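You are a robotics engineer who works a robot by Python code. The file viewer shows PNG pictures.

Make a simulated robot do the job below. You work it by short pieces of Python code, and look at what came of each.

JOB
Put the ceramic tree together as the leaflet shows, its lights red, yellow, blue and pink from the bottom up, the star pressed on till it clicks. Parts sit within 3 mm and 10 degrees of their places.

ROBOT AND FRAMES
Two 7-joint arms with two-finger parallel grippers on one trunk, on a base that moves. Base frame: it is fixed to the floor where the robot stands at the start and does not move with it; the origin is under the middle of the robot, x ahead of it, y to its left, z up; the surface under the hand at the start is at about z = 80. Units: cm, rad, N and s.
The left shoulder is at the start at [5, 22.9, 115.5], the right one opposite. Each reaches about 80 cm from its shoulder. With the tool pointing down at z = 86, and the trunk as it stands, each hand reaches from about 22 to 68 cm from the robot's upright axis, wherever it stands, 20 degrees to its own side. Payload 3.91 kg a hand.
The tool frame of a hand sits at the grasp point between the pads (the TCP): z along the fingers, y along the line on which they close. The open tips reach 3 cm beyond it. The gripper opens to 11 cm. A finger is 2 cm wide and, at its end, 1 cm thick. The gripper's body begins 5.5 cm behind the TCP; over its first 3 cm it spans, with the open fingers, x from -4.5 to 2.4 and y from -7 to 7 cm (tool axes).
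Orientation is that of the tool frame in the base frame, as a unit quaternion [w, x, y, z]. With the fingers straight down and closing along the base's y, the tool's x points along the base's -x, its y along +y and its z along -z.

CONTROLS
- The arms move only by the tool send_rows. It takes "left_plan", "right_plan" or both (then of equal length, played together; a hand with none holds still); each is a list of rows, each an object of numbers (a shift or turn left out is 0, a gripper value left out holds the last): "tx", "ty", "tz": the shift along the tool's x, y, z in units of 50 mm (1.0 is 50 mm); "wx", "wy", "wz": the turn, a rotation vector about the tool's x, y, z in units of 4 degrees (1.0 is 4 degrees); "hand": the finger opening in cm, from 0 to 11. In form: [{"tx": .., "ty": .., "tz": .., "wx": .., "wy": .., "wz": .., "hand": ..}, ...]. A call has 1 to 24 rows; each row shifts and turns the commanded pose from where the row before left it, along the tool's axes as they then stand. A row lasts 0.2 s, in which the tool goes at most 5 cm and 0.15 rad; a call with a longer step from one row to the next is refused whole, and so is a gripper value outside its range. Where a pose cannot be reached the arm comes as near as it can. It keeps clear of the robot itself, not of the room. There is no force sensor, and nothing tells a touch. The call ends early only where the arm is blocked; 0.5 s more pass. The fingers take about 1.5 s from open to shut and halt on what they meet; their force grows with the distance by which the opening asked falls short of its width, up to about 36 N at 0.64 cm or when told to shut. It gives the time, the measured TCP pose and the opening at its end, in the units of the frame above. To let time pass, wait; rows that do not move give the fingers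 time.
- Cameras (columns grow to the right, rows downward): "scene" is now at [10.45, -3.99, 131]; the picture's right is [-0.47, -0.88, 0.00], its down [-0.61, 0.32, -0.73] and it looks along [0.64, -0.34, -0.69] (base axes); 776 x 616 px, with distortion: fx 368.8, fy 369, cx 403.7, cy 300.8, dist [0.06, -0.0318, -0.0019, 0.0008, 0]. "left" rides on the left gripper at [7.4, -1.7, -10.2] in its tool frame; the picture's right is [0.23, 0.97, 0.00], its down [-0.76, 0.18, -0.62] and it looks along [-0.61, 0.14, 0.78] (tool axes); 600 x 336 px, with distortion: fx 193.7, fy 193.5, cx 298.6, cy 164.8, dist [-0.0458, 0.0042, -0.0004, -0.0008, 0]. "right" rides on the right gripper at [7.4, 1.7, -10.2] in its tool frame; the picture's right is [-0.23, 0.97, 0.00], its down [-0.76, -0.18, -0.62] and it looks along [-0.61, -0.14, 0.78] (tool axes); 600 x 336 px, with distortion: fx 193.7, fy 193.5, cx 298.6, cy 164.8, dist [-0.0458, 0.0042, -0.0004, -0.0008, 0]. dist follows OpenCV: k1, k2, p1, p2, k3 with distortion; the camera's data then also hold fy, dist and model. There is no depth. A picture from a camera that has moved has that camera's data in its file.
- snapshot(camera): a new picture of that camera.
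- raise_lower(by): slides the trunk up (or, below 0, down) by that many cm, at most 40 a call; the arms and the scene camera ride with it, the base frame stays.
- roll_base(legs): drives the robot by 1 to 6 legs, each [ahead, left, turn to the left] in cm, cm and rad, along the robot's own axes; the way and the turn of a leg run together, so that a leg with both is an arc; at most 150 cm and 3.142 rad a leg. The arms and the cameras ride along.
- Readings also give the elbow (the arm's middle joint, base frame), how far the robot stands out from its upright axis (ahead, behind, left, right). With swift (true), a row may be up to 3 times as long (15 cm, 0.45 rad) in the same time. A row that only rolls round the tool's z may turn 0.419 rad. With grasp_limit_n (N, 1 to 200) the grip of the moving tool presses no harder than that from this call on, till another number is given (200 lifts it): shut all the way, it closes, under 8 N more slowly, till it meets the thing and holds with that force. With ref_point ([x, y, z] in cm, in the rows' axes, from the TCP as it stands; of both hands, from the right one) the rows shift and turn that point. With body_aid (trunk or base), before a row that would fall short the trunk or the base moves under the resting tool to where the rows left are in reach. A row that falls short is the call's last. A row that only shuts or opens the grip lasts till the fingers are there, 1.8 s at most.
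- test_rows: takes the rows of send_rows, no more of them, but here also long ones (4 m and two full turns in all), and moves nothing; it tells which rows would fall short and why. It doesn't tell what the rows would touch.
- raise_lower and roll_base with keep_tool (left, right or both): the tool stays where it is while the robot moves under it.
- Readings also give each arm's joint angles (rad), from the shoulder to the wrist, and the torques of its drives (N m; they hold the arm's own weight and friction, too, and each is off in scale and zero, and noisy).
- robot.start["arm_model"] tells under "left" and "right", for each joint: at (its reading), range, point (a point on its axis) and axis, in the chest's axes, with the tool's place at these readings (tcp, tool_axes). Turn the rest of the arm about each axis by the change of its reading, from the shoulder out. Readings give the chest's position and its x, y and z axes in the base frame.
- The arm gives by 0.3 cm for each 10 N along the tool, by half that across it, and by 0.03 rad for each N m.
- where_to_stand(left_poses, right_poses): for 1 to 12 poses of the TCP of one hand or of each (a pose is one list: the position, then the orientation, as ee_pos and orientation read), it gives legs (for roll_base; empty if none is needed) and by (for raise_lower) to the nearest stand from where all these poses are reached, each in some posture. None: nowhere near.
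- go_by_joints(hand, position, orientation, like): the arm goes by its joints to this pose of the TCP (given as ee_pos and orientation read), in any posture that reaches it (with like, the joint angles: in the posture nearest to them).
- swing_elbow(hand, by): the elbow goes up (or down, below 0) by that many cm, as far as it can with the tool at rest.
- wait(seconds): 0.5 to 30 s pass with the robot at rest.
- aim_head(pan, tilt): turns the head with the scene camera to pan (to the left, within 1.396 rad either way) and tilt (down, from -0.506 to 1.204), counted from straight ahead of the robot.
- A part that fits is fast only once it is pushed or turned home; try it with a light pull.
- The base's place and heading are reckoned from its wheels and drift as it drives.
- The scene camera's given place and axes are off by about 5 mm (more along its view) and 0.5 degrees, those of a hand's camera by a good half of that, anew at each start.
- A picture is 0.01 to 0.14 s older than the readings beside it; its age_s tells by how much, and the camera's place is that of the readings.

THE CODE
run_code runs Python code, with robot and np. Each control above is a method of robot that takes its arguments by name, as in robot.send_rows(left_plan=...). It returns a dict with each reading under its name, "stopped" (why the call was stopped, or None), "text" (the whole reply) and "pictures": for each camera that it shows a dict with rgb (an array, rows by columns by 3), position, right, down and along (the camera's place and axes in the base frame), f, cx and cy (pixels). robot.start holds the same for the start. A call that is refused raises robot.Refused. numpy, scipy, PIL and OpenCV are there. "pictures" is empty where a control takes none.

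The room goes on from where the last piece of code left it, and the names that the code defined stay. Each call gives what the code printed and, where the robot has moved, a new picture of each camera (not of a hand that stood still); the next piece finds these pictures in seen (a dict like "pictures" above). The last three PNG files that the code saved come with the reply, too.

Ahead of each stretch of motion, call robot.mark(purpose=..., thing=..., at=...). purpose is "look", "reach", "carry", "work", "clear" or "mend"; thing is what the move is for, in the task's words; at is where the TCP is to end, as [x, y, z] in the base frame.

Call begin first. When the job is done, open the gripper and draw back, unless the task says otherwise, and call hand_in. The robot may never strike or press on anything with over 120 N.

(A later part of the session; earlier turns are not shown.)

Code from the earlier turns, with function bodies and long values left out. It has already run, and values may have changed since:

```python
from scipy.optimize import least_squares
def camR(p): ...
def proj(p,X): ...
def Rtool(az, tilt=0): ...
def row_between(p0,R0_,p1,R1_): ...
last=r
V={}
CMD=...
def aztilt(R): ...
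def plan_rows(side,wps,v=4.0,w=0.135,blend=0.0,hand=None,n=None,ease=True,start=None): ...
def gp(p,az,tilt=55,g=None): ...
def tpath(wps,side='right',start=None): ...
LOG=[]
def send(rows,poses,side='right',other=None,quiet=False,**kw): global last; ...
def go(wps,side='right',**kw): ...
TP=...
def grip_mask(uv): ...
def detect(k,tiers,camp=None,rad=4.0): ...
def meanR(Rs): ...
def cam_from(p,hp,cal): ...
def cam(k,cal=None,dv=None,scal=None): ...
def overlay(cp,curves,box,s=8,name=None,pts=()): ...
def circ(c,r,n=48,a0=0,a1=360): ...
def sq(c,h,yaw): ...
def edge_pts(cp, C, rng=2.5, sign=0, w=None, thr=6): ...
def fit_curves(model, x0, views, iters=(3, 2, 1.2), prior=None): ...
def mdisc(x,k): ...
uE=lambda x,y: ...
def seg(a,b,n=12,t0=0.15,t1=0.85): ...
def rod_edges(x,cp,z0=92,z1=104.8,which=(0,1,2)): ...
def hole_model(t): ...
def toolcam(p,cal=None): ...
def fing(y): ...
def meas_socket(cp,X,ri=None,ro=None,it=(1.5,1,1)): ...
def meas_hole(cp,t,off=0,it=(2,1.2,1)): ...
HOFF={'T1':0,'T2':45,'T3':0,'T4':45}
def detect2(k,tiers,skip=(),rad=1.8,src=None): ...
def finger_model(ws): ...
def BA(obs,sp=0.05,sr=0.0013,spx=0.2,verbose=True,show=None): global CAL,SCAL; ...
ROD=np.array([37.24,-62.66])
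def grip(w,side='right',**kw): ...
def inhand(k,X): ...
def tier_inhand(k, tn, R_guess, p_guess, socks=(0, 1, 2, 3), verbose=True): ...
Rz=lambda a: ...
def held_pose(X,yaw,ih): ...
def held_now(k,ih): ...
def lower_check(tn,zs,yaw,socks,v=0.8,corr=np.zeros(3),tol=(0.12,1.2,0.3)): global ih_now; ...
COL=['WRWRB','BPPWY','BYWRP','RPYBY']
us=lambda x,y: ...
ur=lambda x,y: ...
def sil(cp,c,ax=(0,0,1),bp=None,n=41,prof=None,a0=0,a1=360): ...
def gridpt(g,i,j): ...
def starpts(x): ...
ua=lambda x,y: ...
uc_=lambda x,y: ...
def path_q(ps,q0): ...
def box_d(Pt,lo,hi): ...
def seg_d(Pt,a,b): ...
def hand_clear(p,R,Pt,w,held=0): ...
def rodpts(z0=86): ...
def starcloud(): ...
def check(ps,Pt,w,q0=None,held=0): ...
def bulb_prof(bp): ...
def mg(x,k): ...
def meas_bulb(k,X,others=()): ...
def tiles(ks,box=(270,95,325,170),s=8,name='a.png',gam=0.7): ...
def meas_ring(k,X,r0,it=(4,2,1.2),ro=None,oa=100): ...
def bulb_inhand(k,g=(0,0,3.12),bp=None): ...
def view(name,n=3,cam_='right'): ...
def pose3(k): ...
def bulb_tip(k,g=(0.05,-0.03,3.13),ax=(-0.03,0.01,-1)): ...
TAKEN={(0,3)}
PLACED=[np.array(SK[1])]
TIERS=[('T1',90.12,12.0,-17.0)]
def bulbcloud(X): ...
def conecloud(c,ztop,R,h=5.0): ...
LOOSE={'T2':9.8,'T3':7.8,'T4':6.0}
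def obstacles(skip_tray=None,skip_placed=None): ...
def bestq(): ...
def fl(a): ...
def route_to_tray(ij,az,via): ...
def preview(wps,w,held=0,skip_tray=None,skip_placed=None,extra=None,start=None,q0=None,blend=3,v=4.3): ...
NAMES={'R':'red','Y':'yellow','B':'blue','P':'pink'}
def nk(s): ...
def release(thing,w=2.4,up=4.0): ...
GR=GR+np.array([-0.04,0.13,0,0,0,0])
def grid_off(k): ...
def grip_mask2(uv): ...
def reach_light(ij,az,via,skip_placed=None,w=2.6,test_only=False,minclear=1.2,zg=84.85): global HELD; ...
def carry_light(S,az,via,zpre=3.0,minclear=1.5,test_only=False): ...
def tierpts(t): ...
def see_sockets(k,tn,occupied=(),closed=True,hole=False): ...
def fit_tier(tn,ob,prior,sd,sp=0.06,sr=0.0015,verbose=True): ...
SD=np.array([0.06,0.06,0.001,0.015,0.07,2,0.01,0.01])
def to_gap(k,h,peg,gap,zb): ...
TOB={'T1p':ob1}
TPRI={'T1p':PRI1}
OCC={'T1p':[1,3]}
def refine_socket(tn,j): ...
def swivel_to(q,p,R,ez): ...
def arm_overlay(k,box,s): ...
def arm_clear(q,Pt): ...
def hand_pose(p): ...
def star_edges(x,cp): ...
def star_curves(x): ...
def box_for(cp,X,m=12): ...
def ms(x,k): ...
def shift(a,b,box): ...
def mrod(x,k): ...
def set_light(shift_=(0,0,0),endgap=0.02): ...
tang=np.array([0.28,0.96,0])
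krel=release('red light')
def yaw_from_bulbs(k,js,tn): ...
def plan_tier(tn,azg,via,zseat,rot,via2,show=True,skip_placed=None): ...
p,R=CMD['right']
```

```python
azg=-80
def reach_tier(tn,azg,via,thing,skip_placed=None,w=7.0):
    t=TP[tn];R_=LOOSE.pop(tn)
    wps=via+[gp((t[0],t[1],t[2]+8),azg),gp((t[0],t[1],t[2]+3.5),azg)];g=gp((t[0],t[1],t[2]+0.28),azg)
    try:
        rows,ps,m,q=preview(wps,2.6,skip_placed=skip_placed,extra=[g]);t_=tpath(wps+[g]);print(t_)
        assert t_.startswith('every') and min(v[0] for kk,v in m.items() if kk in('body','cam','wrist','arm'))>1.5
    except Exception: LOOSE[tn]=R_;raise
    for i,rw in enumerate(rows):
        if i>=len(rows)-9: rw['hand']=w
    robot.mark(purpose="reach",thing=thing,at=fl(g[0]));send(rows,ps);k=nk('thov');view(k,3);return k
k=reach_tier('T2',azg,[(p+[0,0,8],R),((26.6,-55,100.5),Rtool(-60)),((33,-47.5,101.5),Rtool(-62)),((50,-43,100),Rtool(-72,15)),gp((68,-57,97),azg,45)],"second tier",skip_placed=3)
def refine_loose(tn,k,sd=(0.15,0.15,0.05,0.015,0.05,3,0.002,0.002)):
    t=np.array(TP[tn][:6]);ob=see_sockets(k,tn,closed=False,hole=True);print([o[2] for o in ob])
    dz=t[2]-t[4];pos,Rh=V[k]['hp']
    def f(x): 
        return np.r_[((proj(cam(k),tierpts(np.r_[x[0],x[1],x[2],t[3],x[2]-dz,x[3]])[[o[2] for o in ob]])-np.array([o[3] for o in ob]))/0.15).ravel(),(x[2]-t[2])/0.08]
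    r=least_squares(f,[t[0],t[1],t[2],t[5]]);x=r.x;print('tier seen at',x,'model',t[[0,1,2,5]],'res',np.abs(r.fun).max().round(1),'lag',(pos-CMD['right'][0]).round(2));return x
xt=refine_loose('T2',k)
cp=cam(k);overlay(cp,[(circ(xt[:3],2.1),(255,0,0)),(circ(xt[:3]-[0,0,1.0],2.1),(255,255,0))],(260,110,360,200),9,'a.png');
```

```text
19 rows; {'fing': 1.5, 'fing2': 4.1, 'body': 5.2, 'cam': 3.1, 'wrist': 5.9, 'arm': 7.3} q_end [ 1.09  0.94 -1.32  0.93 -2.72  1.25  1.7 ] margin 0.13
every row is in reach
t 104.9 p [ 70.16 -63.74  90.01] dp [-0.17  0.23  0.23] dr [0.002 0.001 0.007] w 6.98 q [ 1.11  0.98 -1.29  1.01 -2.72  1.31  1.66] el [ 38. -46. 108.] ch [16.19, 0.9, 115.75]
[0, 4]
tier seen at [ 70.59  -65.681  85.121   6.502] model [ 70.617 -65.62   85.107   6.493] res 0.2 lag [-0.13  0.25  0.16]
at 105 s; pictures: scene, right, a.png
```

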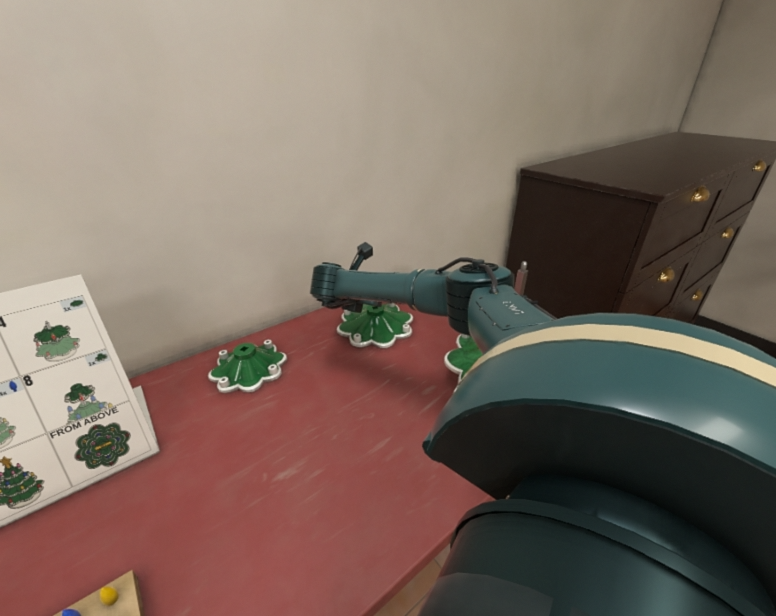

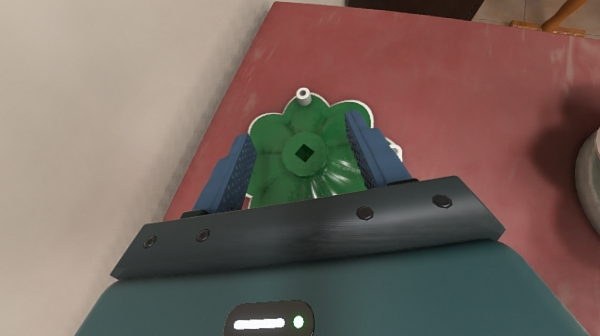

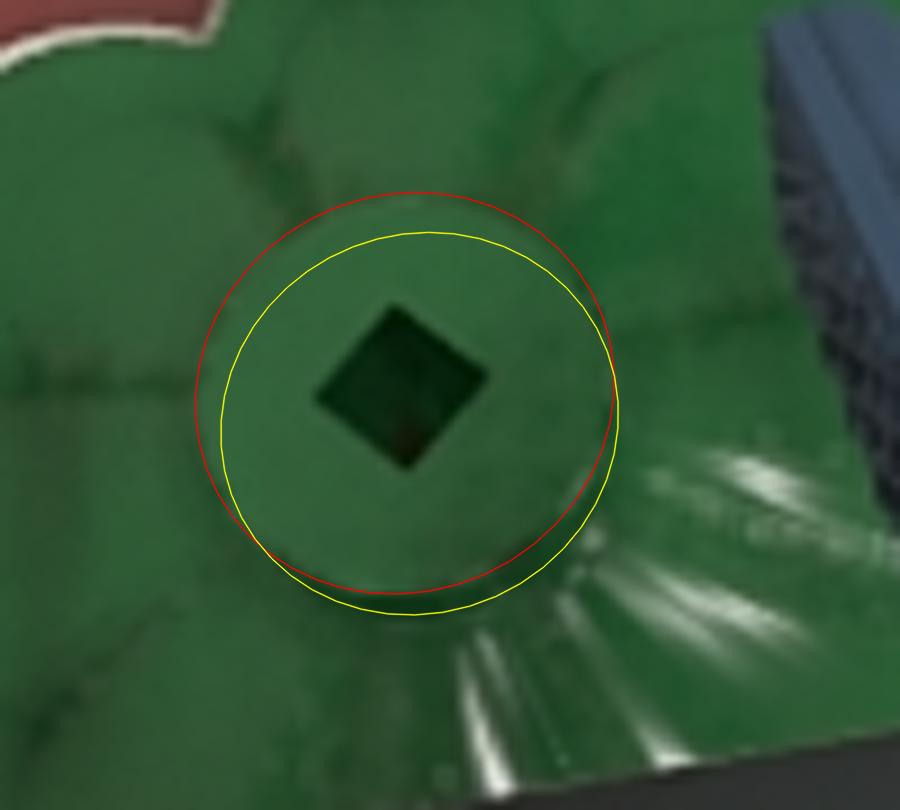

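```python
def grab_tier(tn,k,xt,azg,socks,dz=0.28):
    off=V[k]['hp'][0]-CMD['right'][0];off=0.8*off+0.2*np.array([0,0,0.12])
    go([gp(np.array([xt[0],xt[1],xt[2]+dz])-off,azg)],v=1.1,hand=5.6,quiet=True);k2=nk('tlow');view(k2,2)
    hp=V[k2]['hp'];pg=hp[1].T@(xt[:3]-hp[0]);Rg=hp[1].T@Rz(xt[3])
    p0,R0_,_=tier_inhand(k2,tn,Rg,pg,socks);assert abs(p0[1])<0.25 and np.linalg.norm(p0-[-0.23,0,2.21]-(dz-0.28)*np.array([-.82,0,.57]))<0.4
    grip(0,grasp_limit_n=200,quiet=True);k3=nk('tgrip');view(k3,2);p1_,R1_,mm=tier_inhand(k3,tn,Rg,pg,socks);print('w',last['right_width']);return (p1_,R1_),k3,mm
ih,k3,mm=grab_tier('T2',k,xt,azg,(3,));print(held_now(k3,ih))
overlay(toolcam(V[k3]),[(c,(255,0,0)) for c,_ in mm],(220,60,380,190),7,'a.png');
```

```text
tlow24 in hand [-0.293  0.104  2.04 ] d [ 0.032 -0.063 -0.154] rot deg [0.496 0.241 0.171] 0.08 79
tgrip25 in hand [-0.151  0.029  2.112] d [ 0.174 -0.138 -0.081] rot deg [0.641 0.053 4.414] 0.08 79
w 4.19
(array([ 70.665, -65.701,  85.323]), np.float64(10.712675057224505), array([ 0.23 , -0.617]))
at 107 s; pictures: scene, right, a.png
```

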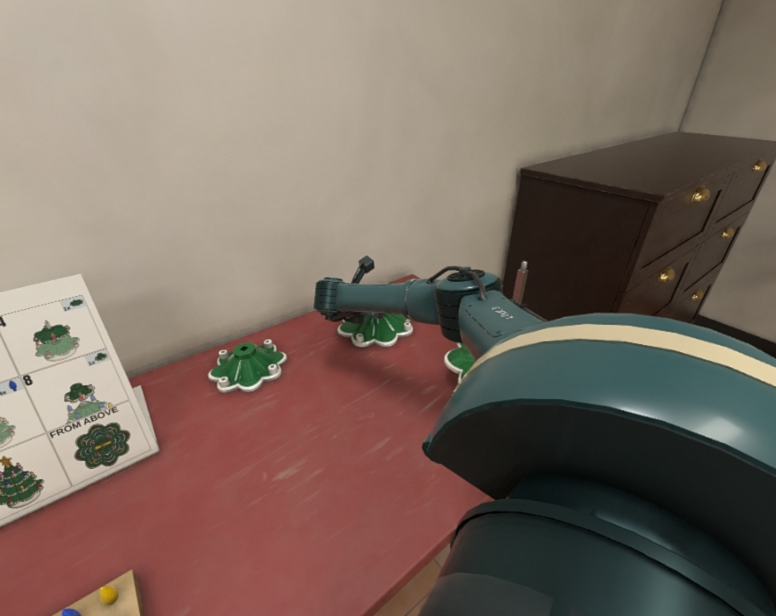

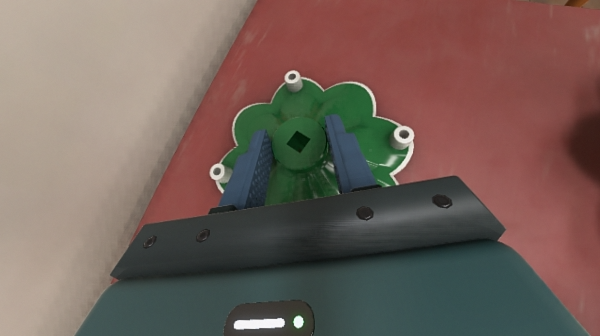

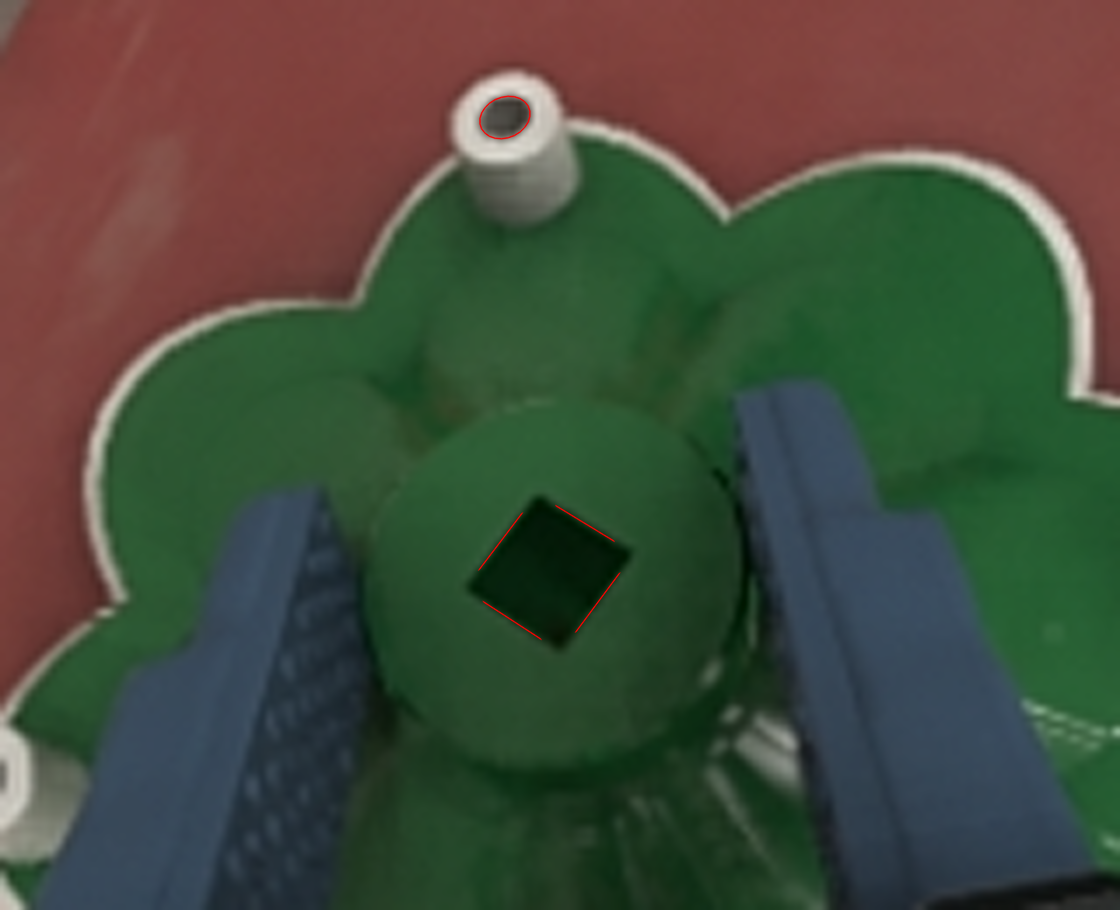

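```python
_tc=toolcam
def toolcam(p,cal=None): return dict(_tc(p,cal),mask=False)
pn,Rn,mm=tier_inhand(k3,'T2',ih[1],ih[0],(0,2,3));ih=(pn,Rn);print(held_now(k3,ih))
OFF=np.array([0.08,-0.06,0.17])
def carry_tier(tn,yaw,via,thing,zseat,socks,ztop=114):
    global ih
    p,R=CMD['right'];wps=[(p+[0,0,7],R)]+via+[held_pose((*ROD,ztop),yaw,ih),held_pose((*ROD,112.6),yaw,ih)];ex=[held_pose((*ROD,zseat),yaw,ih)]
    rows,ps,m,q=preview(wps,4.2,extra=ex,v=3.3);t_=tpath(wps+ex);print(t_,'place az',aztilt(ex[0][1]))
    Pt=obstacles();rad={'T2':10,'T3':8,'T4':6.2}[tn];cl=99
    for pp,RR in plan_rows('right',wps,blend=3,v=1.2,w=0.05,ease=False)[1][4:]:
        X=pp+RR@ih[0];d=np.maximum(np.linalg.norm(Pt[:,:2]-X[:2],axis=1)-rad,X[2]-5.1-Pt[:,2]);cl=min(cl,d.min())
    print('tier clearance %.1f'%cl)
    assert t_.startswith('every') and cl>0.5 and min(v[0] for kk,v in m.items() if kk in('body','cam','wrist','arm'))>1.5
    robot.mark(purpose="carry",thing=thing,at=fl(ex[0][0]))
    r0=[row_between(p,R,p+[0,0,0.5],R),row_between(p+[0,0,0.5],R,p+[0,0,1.6],R)];rows,ps=plan_rows('right',wps,blend=3,v=3.3,start=(p+[0,0,1.6],R))
    send(r0+rows,ps);k=nk('tover');view(k,3);view('s'+k,3,'scene')
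    pn,Rn,mm=tier_inhand(k,tn,ih[1],ih[0],socks);ih=(pn,Rn);print(held_now(k,ih))
    cS=cam('s'+k);print('rod',fit_curves(lambda x,_:[(c,dict(thr=1.5)) for c in rod_edges(x,cS,96,101)],[37.33,-62.64,0.59,-17],{'s':cS},(2,1.5,1),prior=[0.2,0.2,0.02,100]))
    return k
ROD=np.array([37.25,-62.65])
k=carry_tier('T2',118,[held_pose((67,-66,108),32,ih),held_pose((54,-65,114.5),76,ih)],"second tier",95.1,(0,2,3))
```

```text
tgrip25 in hand [-0.284 -0.002  2.336] d [-0.133 -0.031  0.224] rot deg [-0.606 -0.036 -0.113] 0.18 129
(array([ 70.713, -65.801,  85.086]), np.float64(10.59994775782247), array([ 0.082, -0.028]))
20 rows; {'fing': 1.2, 'fing2': 1.7, 'body': 4.1, 'cam': 3.5, 'wrist': 6.5, 'arm': 7.5} q_end [ 2.    2.3  -1.8   1.4  -0.92  1.42 -1.41] margin 0.17
every row is in reach place az (np.float64(27.510609279033623), np.float64(55.08975327862553))
tier clearance 0.3
Traceback (most recent call last):
  File "code74", line 22, in <module>
    k=carry_tier('T2',118,[held_pose((67,-66,108),32,ih),held_pose((54,-65,114.5),76,ih)],"second tier",95.1,(0,2,3))
  File "code74", line 14, in carry_tier
    assert t_.startswith('every') and cl>0.5 and min(v[0] for kk,v in m.items() if kk in('body','cam','wrist','arm'))>1.5
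           ^^^^^^^^^^^^^^^^^^^^^^^^^^^^^^^^^^^^^^^^^^^^^^^^^^^^^^^^^^^^^^^^^^^^^^^^^^^^^^^^^^^^^^^^^^^^^^^^^^^^^^^^^^^^^^
AssertionError
at 107 s; pictures: scene
```

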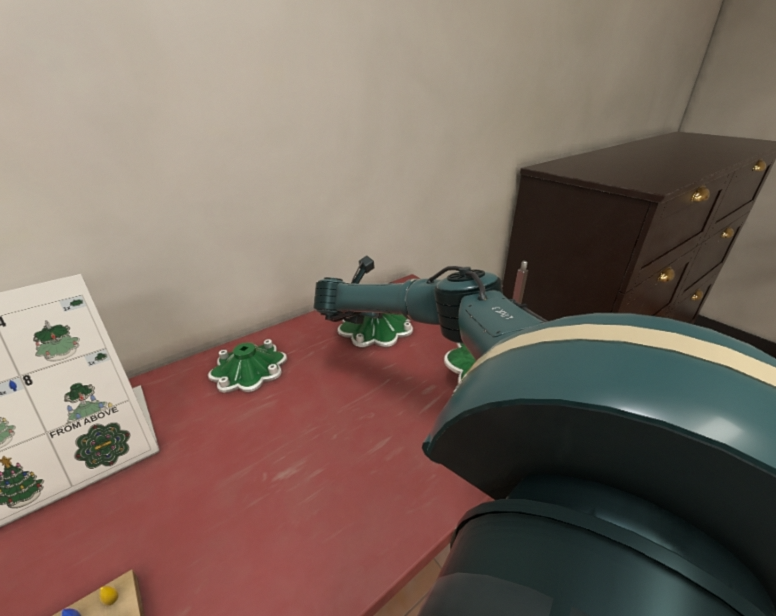

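```python
def carry_tier(tn,yaw,via,thing,zseat,socks,ztop=114.3,zh=113.0,h=5.1):
    global ih
    p,R=CMD['right'];wps=[(p+[0,0,7],R)]+via+[held_pose((*ROD,ztop),yaw,ih),held_pose((*ROD,zh),yaw,ih)];ex=[held_pose((*ROD,zseat),yaw,ih)]
    rows,ps,m,q=preview(wps,4.2,extra=ex,v=3.3);t_=tpath(wps+ex);print(t_,'place az',aztilt(ex[0][1]))
    Pt=obstacles();rad={'T2':10,'T3':8,'T4':6.2}[tn];cl=99
    for pp,RR in plan_rows('right',wps,blend=3,v=1.2,w=0.05,ease=False)[1][4:]:
        X=pp+RR@ih[0];d=np.maximum(np.linalg.norm(Pt[:,:2]-X[:2],axis=1)-rad,X[2]-h-Pt[:,2]);cl=min(cl,d.min())
    print('tier clearance %.1f'%cl)
    assert t_.startswith('every') and cl>0.5 and min(v[0] for kk,v in m.items() if kk in('body','cam','wrist','arm'))>1.5
    robot.mark(purpose="carry",thing=thing,at=fl(ex[0][0]))
    r0=[row_between(p,R,p+[0,0,0.5],R),row_between(p+[0,0,0.5],R,p+[0,0,1.6],R)];rows,ps=plan_rows('right',wps,blend=3,v=3.3,start=(p+[0,0,1.6],R))
    send(r0+rows,ps);k=nk('tover');view(k,3);view('s'+k,3,'scene')
    pn,Rn,mm=tier_inhand(k,tn,ih[1],ih[0],socks);ih=(pn,Rn);print(held_now(k,ih))
    cS=cam('s'+k);print('rod',fit_curves(lambda x,_:[(c,dict(thr=1.5)) for c in rod_edges(x,cS,96,101)],[37.33,-62.64,0.59,-17],{'s':cS},(2,1.5,1),prior=[0.2,0.2,0.02,100]))
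    return k
k=carry_tier('T2',118,[held_pose((67,-66,108),32,ih),held_pose((54,-65,114.8),76,ih)],"second tier",95.1,(0,2,3))
```

```text
20 rows; {'fing': 1.2, 'fing2': 1.7, 'body': 4.1, 'cam': 3.5, 'wrist': 6.5, 'arm': 7.5} q_end [ 2.01  2.3  -1.8   1.4  -0.93  1.42 -1.4 ] margin 0.17
every row is in reach place az (np.float64(27.510609279033623), np.float64(55.08975327862553))
tier clearance 0.7
t 112.2 p [ 35.63 -63.45 114.53] dp [ 0.01 -0.05  0.13] dr [-0.001 -0.005  0.006] w 4.19 q [ 1.79  2.17 -1.26  1.38 -0.87  1.65 -1.08] el [  5. -49. 112.] ch [16.28, 0.97, 115.47]
tover26 in hand [-0.318 -0.002  2.352] d [-0.034  0.001  0.016] rot deg [ 0.067 -0.013 -0.084] 0.1 129
(array([ 37.196, -62.519, 112.944]), np.float64(118.09107379242617), array([-0.22 ,  0.135]))
rod (array([ 37.331, -62.644,   0.586, -16.396]), 0.0966421436371987, 124)
at 112 s; pictures: scene, right
```

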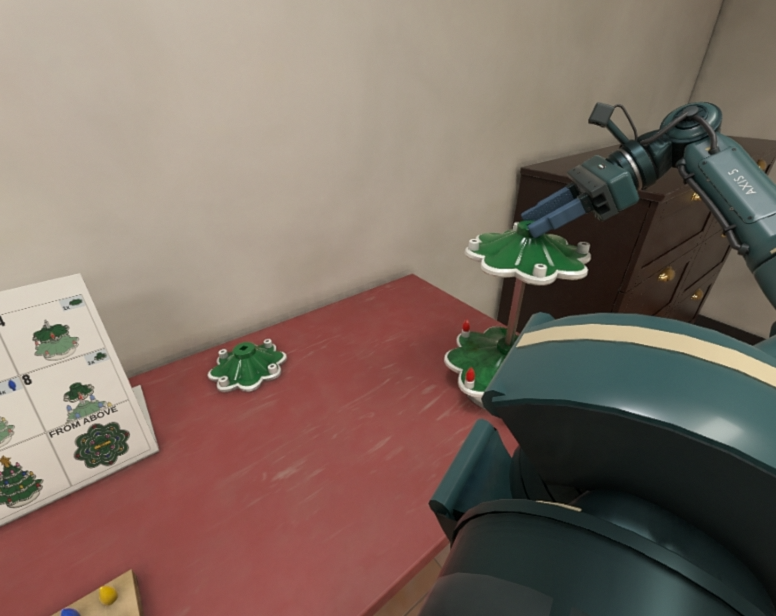

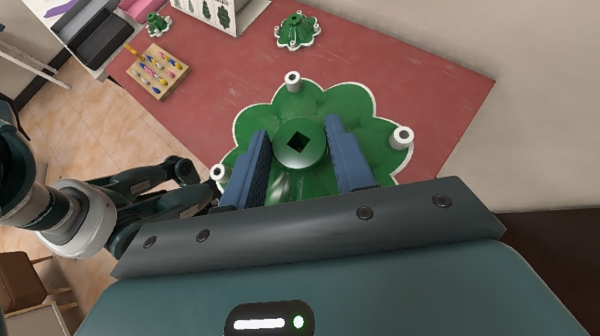

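```python
c_=np.array([0.03,-0.05,0])
ok=lower_check('T2',[107.6,104.6],118,(0,2,3),v=0.9,corr=c_)
if ok: ok=lower_check('T2',[95.9],118,(0,2,3),v=1.6,corr=c_,tol=(0.2,1.2,0.3))
if ok: ok=lower_check('T2',[95.0],118,(0,2,3),v=0.3,corr=c_,tol=(0.2,1.2,0.3))
```

```text
z 107.6 hub [ 37.21 -62.58 107.64] yaw 118.1 tilt [-0.06  0.13] slip [ 0.  0. -0.] [-0.   -0.02  0.01] lag [-0.07  0.13  0.04] tq [-1.05 -3.52  9.08  1.07]
z 104.6 hub [ 37.25 -62.7  104.62] yaw 118.1 tilt [-0.18 -0.07] slip [-0.02 -0.01 -0.01] [-0.18 -0.01 -0.03] lag [-0.01  0.    0.03] tq [-0.83 -3.53  9.28  1.59]
z 95.9 hub [ 37.26 -62.59  96.02] yaw 118.0 tilt [-0.29  0.  ] slip [-0.02 -0.01 -0.02] [-0.25  0.01 -0.05] lag [0.   0.12 0.13] tq [-1.01 -6.03  9.16  2.14]
z 95.0 hub [ 37.29 -62.6   95.27] yaw 117.9 tilt [-0.31  0.35] slip [ 0.01 -0.04 -0.01] [ 0.01  0.38 -0.16] lag [0.04 0.06 0.25] tq [-1.97 -5.18  6.78  1.34]
at 119 s; pictures: scene, right
```

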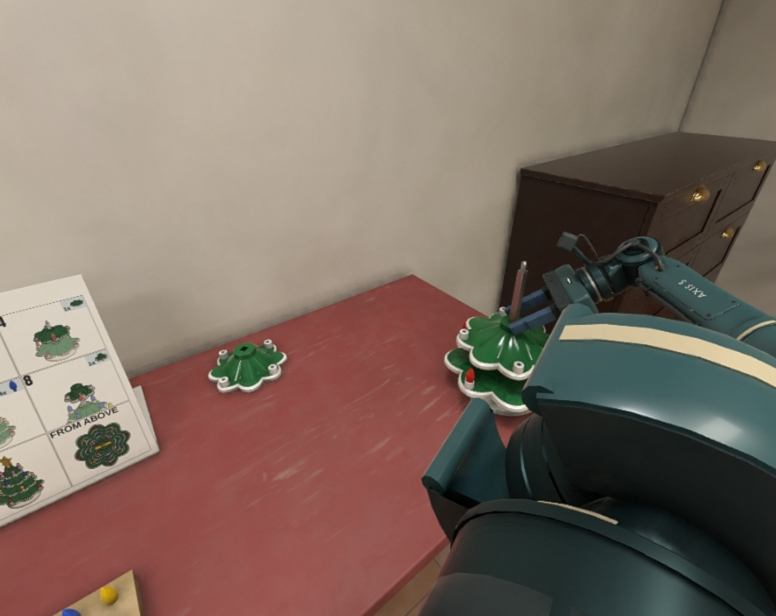

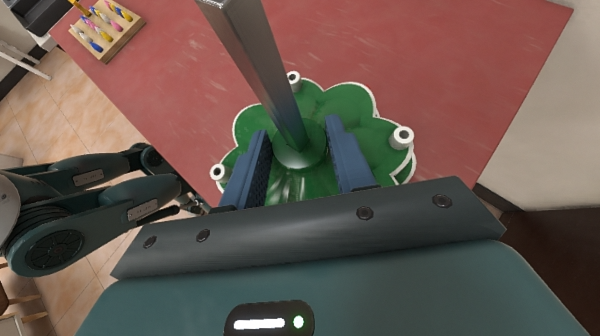

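```python
def leave_tier(tn,socks,thing):
    robot.mark(purpose="clear",thing=thing,at=fl(CMD['right'][0]))
    grip(5.6,quiet=True);k=nk('trel');view(k,3);view('s'+k,3,'scene')
    pn,Rn,mm=tier_inhand(k,tn,ih[1],ih[0],socks);X,yw,tl=held_now(k,(pn,Rn));print('tier now',X,yw,tl);return k,X,yw
def see_sockets(k,tn,occupied=(),closed=True,hole=False):
    cp=dict(cam(k),mask=False);out=[]
    X=tierpts(np.array(TP[tn]))
    for j in range(0 if hole else 1,5):
        if j-1 in occupied: continue
        dep=(X[j]-cp['position'])@camR(cp)[:,2];uv=proj(cp,X[j])[0];sz=cp['f']/max(dep,.1)
        if dep<3 or sz<4.5 or not(8<uv[0]<cp['rgb'].shape[1]-8 and 8<uv[1]<cp['rgb'].shape[0]-6) or (cp['f']<200 and (grip_mask2 if closed else grip_mask)(uv+[0,3])):continue
        try:
            if j==0:
                x,u,e,n=meas_hole(cp,TP[tn],HOFF[tn[:2]]);ok=e<0.2 and n>24 and 0.58<x[0]<0.68
            else:
                h,rr,e,n=meas_ring(k,X[j],0.375,(3,1.5,1));u=proj(cp,h)[0];ok=e<0.17 and n>=29 and 0.33<rr<0.42
        except ValueError: continue
        if ok: out.append((k,tn,j,u))
    return out
k,X,yw=leave_tier('T2',(3,),"second tier")
TIERS.append(('T2',95.17,9.8,28.0));TPRI['T2p']=[37.26,-62.64,95.17,8.356,92.37,yw-90,0,0];TP['T2p']=np.array(TPRI['T2p']);OCC['T2p']=[]
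TOB['T2p']=see_sockets(k,'T2p');print([o[2] for o in TOB['T2p']]);fit_tier('T2p',TOB['T2p'],TPRI['T2p'],SD);SK=tierpts(TP['T2p'])[1:];print(SK)
def sim_light(ij,azp,via1,S,az,via2,start,q0,skip_placed=None):
    X=gridpt(GR,*ij);g=(np.array([X[0],X[1],84.97]),Rtool(azp))
    w1=via1+[((X[0],X[1],91.5),g[1]),g]
    _,_,_,q=preview(w1,2.6,skip_tray=ij,start=start,q0=q0,skip_placed=skip_placed);TAKEN.add(ij)
    e=(S+[0,0,3.25],Rtool(az));w2=[(g[0]+[0,0,7],g[1])]+via2+[(S+[0,0,9.2],e[1]),e]
    _,_,_,q=preview(w2,2.4,4.4,start=g,q0=q);TAKEN.remove(ij);return e,q,w1+w2
p,R=CMD['right']
out0=[(p+[-0.4,-0.2,3],R),gp((37,-62.8,111.5),30,48),((49,-44,110),Rtool(30,22)),((56,-20,97),Rtool(20,4))]
vA=[((55,-25,99),Rtool(10)),((48,-50,102),Rtool(28))]
vB=[((50,-28,99),Rtool(95)),((37,-47,102),Rtool(118))]
vC=[((50,-30,100),Rtool(-70)),((33,-48,104),Rtool(-115)),((25.5,-58,104),Rtool(-140))]
vD=[((55,-25,100),Rtool(-19)),((50,-58,103),Rtool(-30)),((46,-68,102.5),Rtool(-52))]
back=lambda e,v:[(e[0]+[0,0,6.5],e[1])]+v[::-1]
e,q,w1=sim_light((1,4),-19,out0,SK[3],-62,vD,(p,R),bestq())
e,q,w2=sim_light((3,4),-19,back(e,vD),SK[2],-145,vC,e,q)
e,q,w3=sim_light((3,2),-19,back(e,vC),SK[0],28,vA,e,q)
e,q,w4=sim_light((2,1),71,back(e,vA[1:])+[((55,-25,99),Rtool(50))],SK[1],118,vB,e,q)
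print(tpath(w1))
```

```text
trel27 in hand [0.285 0.088 1.514] d [ 0.603  0.089 -0.839] rot deg [1.917 0.323 0.54 ] 0.11 52
tier now [ 37.046 -62.772  96.013] 118.60540583374315 [1.464 1.211]
[1, 2, 4]
T2p [ 37.285 -62.588  95.17    8.357  92.408  28.197] tilt [0.16 0.  ] max res 0.9 n 3 dv last [-0.025 -0.052 -0.028 -0.     0.    -0.   ]
[[ 44.65  -58.634  92.418]
 [ 33.336 -55.218  92.429]
 [ 29.92  -66.532  92.398]
 [ 41.234 -69.948  92.388]]
24 rows; {'fing': 0.0, 'fing2': 0.8, 'body': 4.3, 'cam': 4.3, 'wrist': 6.7, 'arm': 7.9} q_end [ 1.18  0.36 -1.48  1.79 -1.93  1.6   1.74] margin 0.27
22 rows; {'fing': 0.8, 'fing2': 1.8, 'body': 3.0, 'cam': 10.0, 'wrist': 3.5, 'held': -0.4, 'arm': 5.5} q_end [ 1.26  1.79 -1.37  1.24 -1.47  1.49  0.53] margin 0.21
22 rows; {'fing': 0.6, 'fing2': 0.8, 'body': 3.0, 'cam': 10.6, 'wrist': 3.9, 'arm': 6.3} q_end [ 1.21  0.36 -1.43  1.56 -1.91  1.57  1.51] margin 0.21
23 rows; {'fing': 0.7, 'fing2': 1.8, 'body': 2.8, 'cam': 9.0, 'wrist': 3.5, 'held': -0.4, 'arm': 7.5} q_end [ 1.35  2.16 -1.52  1.6  -1.45  1.43  1.96] margin 0.14
24 rows; {'fing': 0.6, 'fing2': 0.8, 'body': 2.9, 'cam': 9.0, 'wrist': 3.9, 'arm': 7.5} q_end [ 1.24  0.12 -1.44  1.29 -1.91  1.56  1.48] margin 0.14
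20 rows; {'fing': 0.8, 'fing2': 1.8, 'body': 3.1, 'cam': 11.3, 'wrist': 3.6, 'held': -0.3, 'arm': 6.4} q_end [ 1.26  1.84 -1.35  1.69 -1.5   1.48 -0.63] margin 0.24
21 rows; {'fing': 0.6, 'fing2': 0.7, 'body': 3.1, 'cam': 4.3, 'wrist': 4.0, 'arm': 7.2} q_end [ 1.25  0.01 -1.49  1.26 -1.89  1.54 -0.  ] margin 0.23
21 rows; {'fing': 0.8, 'fing2': 1.8, 'body': 3.1, 'cam': 5.5, 'wrist': 3.6, 'held': -0.4, 'arm': 7.8} q_end [ 1.4   2.22 -1.51  2.04 -1.51  1.46 -2.24] margin 0.18
every row is in reach
at 119 s; pictures: scene, right
```

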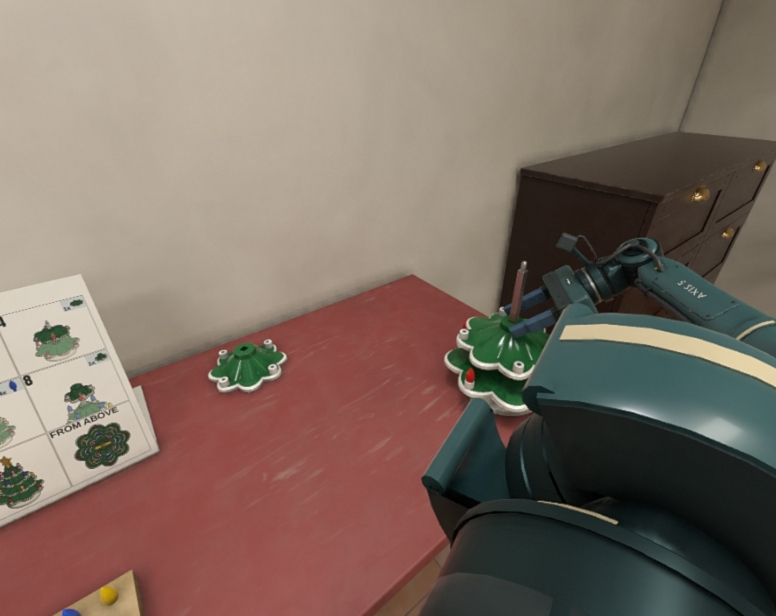

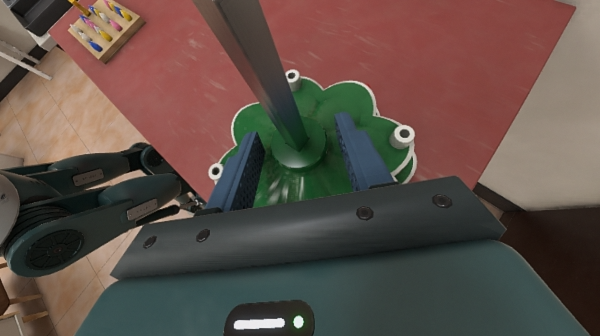

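```python
def reach_light(ij,az,via,skip_placed=None,w=2.6,test_only=False,minclear=1.2,zg=84.97,iclose=3,zh=88.7):
    p,R=CMD['right'];X=gridpt(GR,*ij);Rg=Rtool(az)
    wps=via+[((X[0],X[1],zh+2.8),Rg),((X[0],X[1],zh),Rg)]
    rows,ps,m,q=preview(wps,w,skip_tray=ij,skip_placed=skip_placed,extra=[((X[0],X[1],zg),Rg)])
    t_=tpath(wps+[((X[0],X[1],zg),Rg)])
    if test_only: print(t_);return q
    assert t_.startswith('every'),t_
    assert min(v[0] for kk,v in m.items() if kk in('body','cam','wrist','arm'))>minclear
    for i,rw in enumerate(rows):
        if i>=iclose: rw['hand']=w
    robot.mark(purpose="reach",thing=NAMES[COL[ij[0]][ij[1]]]+" light",at=[float(X[0]),float(X[1]),zg])
    send(rows,ps);k=nk('hov');view(k,2)
    d,n,sd=grid_off(k);off=V[k]['hp'][0]-CMD['right'][0];print('grid offset',d.round(2),n,sd.round(2),'lag',off.round(2))
    assert np.linalg.norm(d)<0.35 and n>=3
    tgt=np.array([X[0]+d[0],X[1]+d[1],zg])-(0.55*off+0.45*np.array([-0.18,0.02,0.12]))
    Rc=CMD['right'][1];go([((tgt[0],tgt[1],87.6),Rc),(tgt,Rc)],v=1.3,quiet=True);k2=nk('low');view(k2,2)
    d,e,n=bulb_tip(k2);print('before closing: tip offset',d,round(e,2),n,'tcp z %.2f'%V[k2]['hp'][0][2],'lag',(V[k2]['hp'][0]-tgt).round(2))
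    assert abs(d[0]-0.08)<0.35 and abs(d[1])<0.27
    grip(0,grasp_limit_n=20,quiet=True);k3=nk('grip');view(k3,2);d,e,n=bulb_tip(k3);print('gripped: w',last['right_width'],'tip offset',d,round(e,2),n)
    assert 1.2<last['right_width']<1.5
    TAKEN.add(ij);global HELD;HELD=dict(ij=ij,zb=(V[k3]['hp'][0][2]+V[k2]['hp'][0][2])/2-81.72,d=d,ks=[k,k2,k3]);return HELD
reach_light((1,4),-19,out0,iclose=12)
carry_light(SK[3],-62,vD,zpre=3.2);refine_socket('T2p',3)
tiles(HELD['ks'],(265,85,330,170),5)
```

```text
23 rows; {'fing': 0.0, 'fing2': 0.8, 'body': 4.3, 'cam': 4.3, 'wrist': 6.7, 'arm': 7.9} q_end [ 1.18  0.36 -1.48  1.79 -1.93  1.6   1.74] margin 0.27
t 124.3 p [55.31 -1.3  88.7 ] dp [-0.1   0.27  0.  ] dr [-0.006 -0.001 -0.   ] w 2.58 q [ 1.25  0.35 -1.45  1.82 -1.87  1.65  1.78] el [ 49. -31. 106.] ch [16.22, 0.99, 115.31]
grid offset [ 0.01 -0.01] 16 [0.02 0.02] lag [-0.16  0.23  0.1 ]
before closing: tip offset [0.29  0.096] 0.26 33 tcp z 85.07 lag [-0.08  0.21  0.21]
gripped: w 1.39 tip offset [ 0.215 -0.   ] 0.22 30
21 rows; {'fing': 0.7, 'fing2': 1.7, 'body': 3.0, 'cam': 9.8, 'wrist': 3.5, 'held': -0.4, 'arm': 5.4} q_end [ 1.28  1.79 -1.39  1.24 -1.48  1.49  0.53] margin 0.22
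every row is in reach
t 132.2 p [ 41.44 -70.15  98.65] dp [ 0.21 -0.2   0.26] dr [-0.004  0.     0.003] w 1.39 q [ 1.22  1.79 -1.26  1.24 -1.49  1.56  0.53] el [ 17. -53. 118.] ch [16.24, 0.97, 115.36]
socket [ 41.241 -69.936  92.388] vs model [0.01 0.01] r 0.376 0.08 33 in hand [-0.18  0.03  6.28] | tip [0.193 0.026] 0.13 25 w 1.39
T2p [ 37.293 -62.603  95.17    8.361  92.434  28.243] tilt [0.21 0.14] max res 1.0 n 8 dv last [-0.002  0.001 -0.052 -0.    -0.    -0.001]
socket [ 41.249 -69.964  92.397] in hand [-0.15  0.04  6.22]
at 132 s; pictures: scene, right, a.png
```

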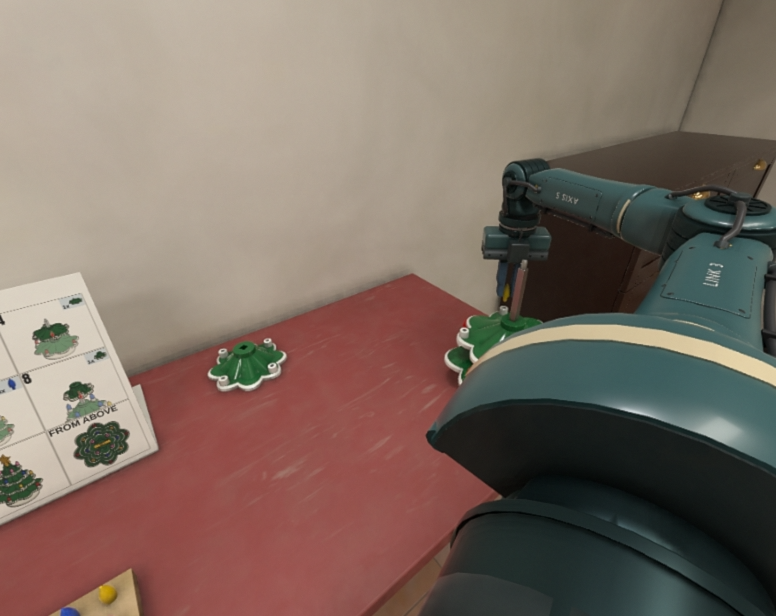

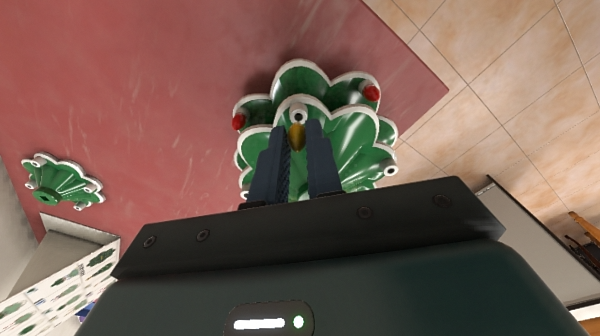

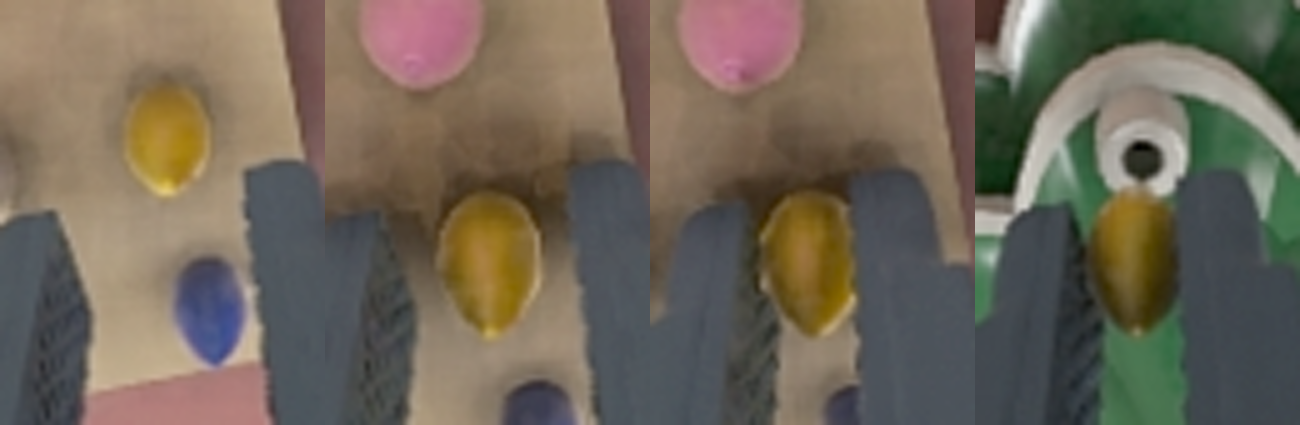

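```python
set_light();krel=release('yellow light');ks0=HELD['ks'][-2:]+[krel]
print('tier shift on release',shift(ks0[1],krel,(335,95,385,150)))
e=tuple(CMD['right'])
reach_light((3,4),-19,back(e,vD),skip_placed=len(PLACED)-1)
SK=tierpts(TP['T2p'])[1:]
carry_light(SK[2],-145,vC,zpre=3.2);refine_socket('T2p',2)
tiles(ks0+HELD['ks'][-2:],(265,85,330,170),4)
```

```text
entered: peg [ 0.08 -0.04] gap 0.73 tip shift [0.01 0.  ] lag [0.16 0.03 0.32] was [ 0.13 -0.11  0.28] dtq [-0.6 -0.2 -0.6  0.   0.3  0.3  0. ]
home: tip shift [ 0.01 -0.  ] base above socket 0.12 lag [0.14 0.   0.37] dtq [-0.2  0.  -0.4 -0.2 -0.2 -0.1  0. ]
released: tip shift (array([ 0.09, -0.  ]), 0.37208364686633993, 33)
tier shift on release [0.18 0.59]
21 rows; {'fing': 0.6, 'fing2': 0.8, 'body': 2.8, 'cam': 10.6, 'wrist': 3.6, 'arm': 6.3} q_end [ 1.17  0.35 -1.39  1.56 -1.94  1.6   1.5 ] margin 0.18
t 139.4 p [62.34 -3.65 88.86] dp [0.12 0.24 0.16] dr [-0.001  0.004  0.002] w 2.55 q [ 1.27  0.36 -1.41  1.59 -1.85  1.63  1.53] el [ 50. -31. 107.] ch [16.23, 0.96, 115.32]
grid offset [ 0.02 -0.02] 7 [0.01 0.03] lag [0.09 0.25 0.21]
before closing: tip offset [ 0.114 -0.002] 0.18 30 tcp z 85.03 lag [-0.05  0.13  0.23]
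gripped: w 1.38 tip offset [ 0.071 -0.03 ] 0.23 30
22 rows; {'fing': 0.7, 'fing2': 1.7, 'body': 2.8, 'cam': 9.0, 'wrist': 3.5, 'held': -0.4, 'arm': 7.6} q_end [ 1.37  2.16 -1.53  1.6  -1.46  1.44  1.96] margin 0.14
every row is in reach
t 147.6 p [ 30.19 -66.7   98.68] dp [ 0.27 -0.15  0.24] dr [0.002 0.001 0.005] w 1.31 q [ 1.34  2.16 -1.44  1.59 -1.44  1.51  1.96] el [  6. -49. 120.] ch [16.26, 0.87, 115.6]
socket [ 29.986 -66.548  92.437] vs model [0.06 0.01] r 0.381 0.09 33 in hand [0.07 0.13 6.19] | tip [0.037 0.037] 0.1 30 w 1.31
T2p [ 37.297 -62.598  95.17    8.357  92.424  28.426] tilt [0.2  0.35] max res 2.8 n 10 dv last [-0.018 -0.025 -0.008  0.001 -0.    -0.004]
socket [ 29.957 -66.573  92.456] in hand [0.08 0.14 6.16]
at 148 s; pictures: scene, right, a.png
```

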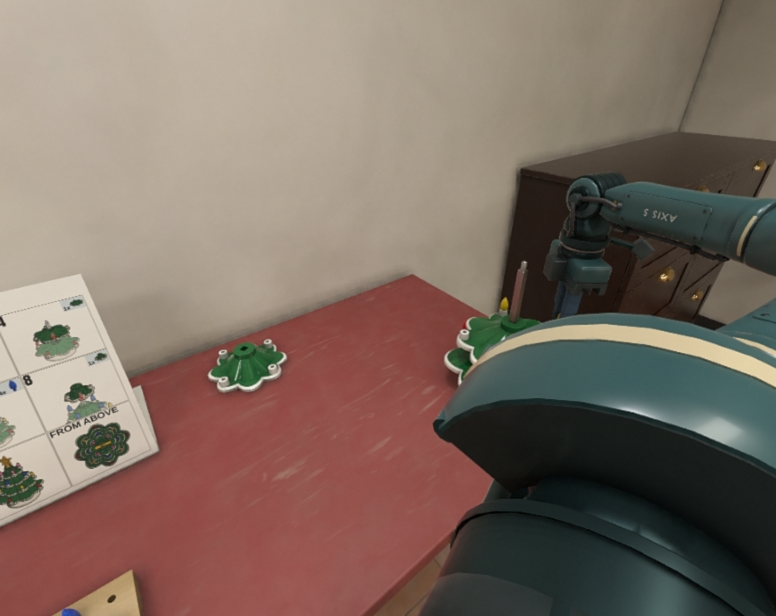

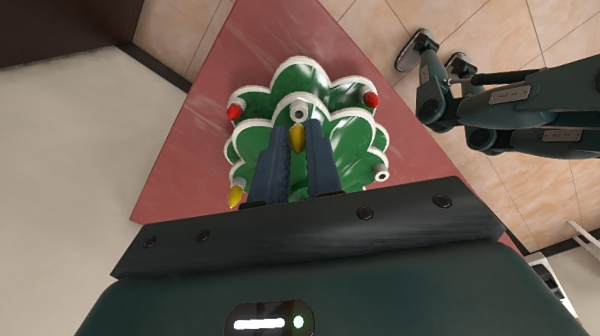

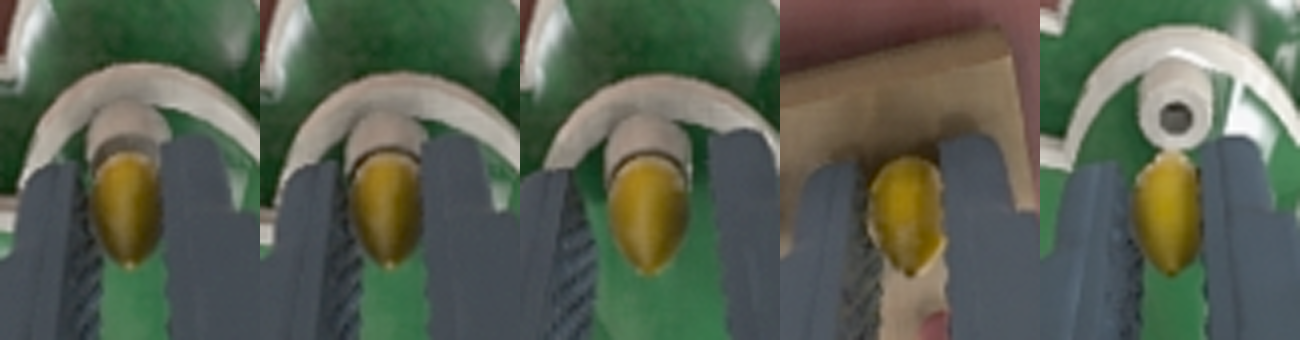

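```python
def finish_light(col):
    set_light();krel=release(col+' light');ks0=HELD['ks'][-2:]+[krel]
    try: print('tier shift on release',shift(ks0[1],krel,(335,95,385,150)))
    except Exception as ex: print('no shift measure')
    return ks0
ks0=finish_light('yellow');e=tuple(CMD['right'])
reach_light((3,2),-19,back(e,vC),skip_placed=len(PLACED)-1)
SK=tierpts(TP['T2p'])[1:]
carry_light(SK[0],28,vA,zpre=3.2);refine_socket('T2p',0)
tiles(ks0+HELD['ks'][-2:],(265,85,330,170),4)
```

```text
entered: peg [-0.05 -0.05] gap 0.66 tip shift [ 0.02 -0.  ] lag [ 0.08 -0.1   0.21] was [ 0.19 -0.08  0.19] dtq [-0.3 -0.6 -0.6 -0.3 -0.1  0.2  0. ]
home: tip shift [0.05 0.01] base above socket 0.05 lag [ 0.11 -0.06  0.22] dtq [ 0.1 -0.2  0.2  0.1  0.1 -0.1 -0. ]
released: tip shift (array([0.065, 0.051]), 0.11922828252320133, 33)
tier shift on release [0.17 0.07]
23 rows; {'fing': 0.6, 'fing2': 0.8, 'body': 2.9, 'cam': 9.0, 'wrist': 4.0, 'arm': 7.5} q_end [ 1.24  0.12 -1.44  1.29 -1.91  1.56  1.48] margin 0.14
t 155.6 p [64.54  3.   88.75] dp [-0.    0.05  0.05] dr [-0.006 -0.001  0.004] w 2.64 q [ 1.29  0.12 -1.42  1.32 -1.87  1.61  1.5 ] el [ 51. -24. 107.] ch [16.25, 0.98, 115.48]
grid offset [0.09 0.  ] 8 [0.03 0.02] lag [-0.04  0.15  0.04]
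before closing: tip offset [0.152 0.072] 0.18 31 tcp z 84.99 lag [-0.09  0.14  0.1 ]
gripped: w 1.36 tip offset [ 0.103 -0.022] 0.13 33
19 rows; {'fing': 0.7, 'fing2': 1.7, 'body': 3.1, 'cam': 11.3, 'wrist': 3.6, 'held': -0.4, 'arm': 6.2} q_end [ 1.26  1.84 -1.36  1.69 -1.5   1.48 -0.63] margin 0.24
every row is in reach
t 162.5 p [ 44.81 -58.66  98.57] dp [ 0.17 -0.05  0.18] dr [0.001 0.002 0.   ] w 1.33 q [ 1.3   1.84 -1.31  1.69 -1.5   1.56 -0.63] el [ 15. -52. 118.] ch [16.31, 0.84, 115.57]
socket [ 44.581 -58.726  92.393] vs model [-0.06 -0.11] r 0.371 0.09 33 in hand [-0.16  0.06  6.18] | tip [ 0.073 -0.018] 0.15 30 w 1.33
T2p [ 37.288 -62.621  95.17    8.352  92.445  28.389] tilt [0.14 0.3 ] max res 3.0 n 11 dv last [ 0.025  0.071 -0.019  0.    -0.    -0.   ]
socket [ 44.626 -58.649  92.416] in hand [-0.14  0.07  6.14]
at 162 s; pictures: scene, right, a.png
```

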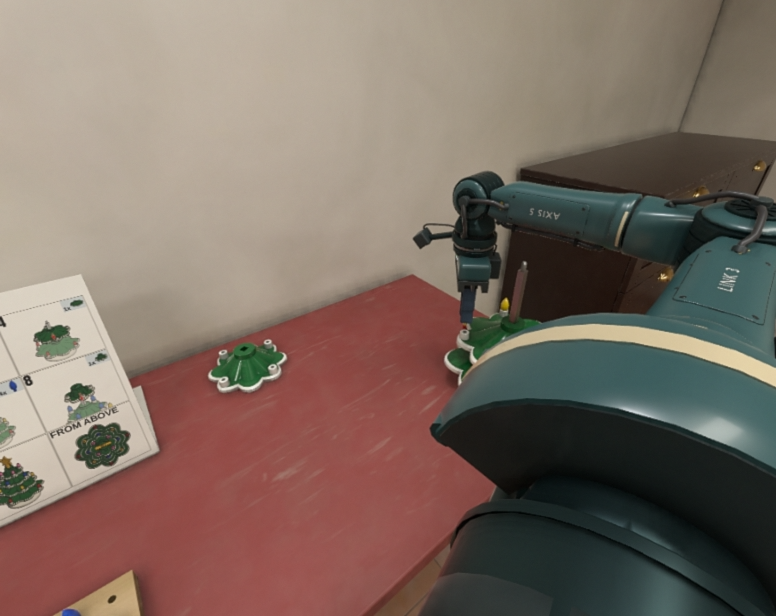

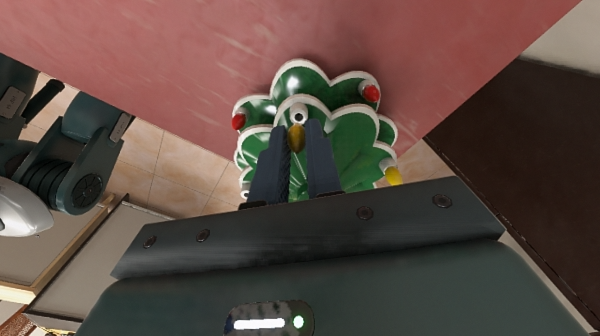

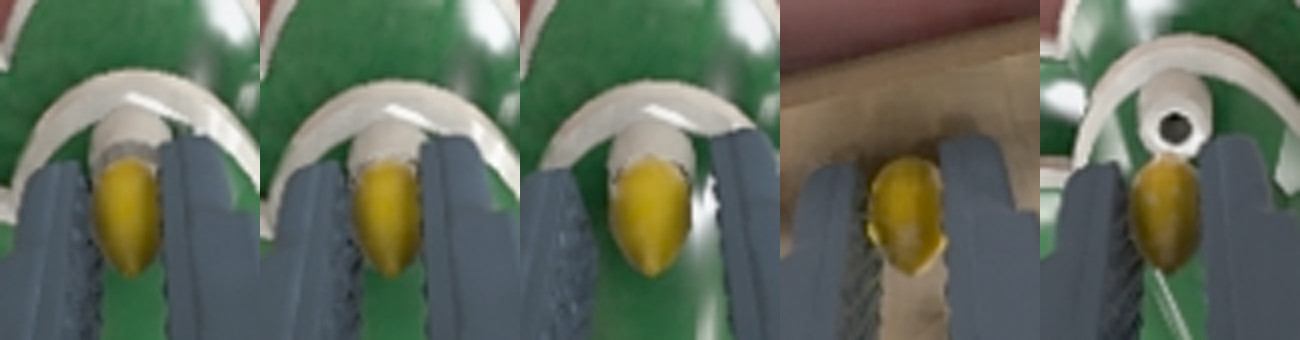

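```python
ks0=finish_light('yellow');e=tuple(CMD['right'])
reach_light((2,1),71,back(e,vA[1:])+[((55,-25,99),Rtool(50))],skip_placed=len(PLACED)-1)
SK=tierpts(TP['T2p'])[1:]
carry_light(SK[1],118,vB,zpre=3.2);refine_socket('T2p',1)
tiles(ks0+HELD['ks'][-2:],(265,85,330,170),4)
```

```text
entered: peg [ 0.01 -0.01] gap 0.65 tip shift [ 0.14 -0.02] lag [0.11 0.1  0.19] was [0.07 0.03 0.18] dtq [-0.  -0.5  0.1 -0.6 -0.   0.   0. ]
Traceback (most recent call last):
  File "code81", line 2, in <module>
    ks0=finish_light('yellow');e=tuple(CMD['right'])
  File "code80", line 3, in finish_light
    set_light();krel=release(col+' light');ks0=HELD['ks'][-2:]+[krel]
    ~~~~~~~~~^^
  File "code69", line 11, in set_light
    assert np.abs(d3-d).max()<0.12 and lag[2]-l0[2]<0.25 and lag[2]<0.45
           ^^^^^^^^^^^^^^^^^^^^^^^^^^^^^^^^^^^^^^^^^^^^^^^^^^^^^^^^^^^^^
AssertionError
at 164 s; pictures: scene, right
```

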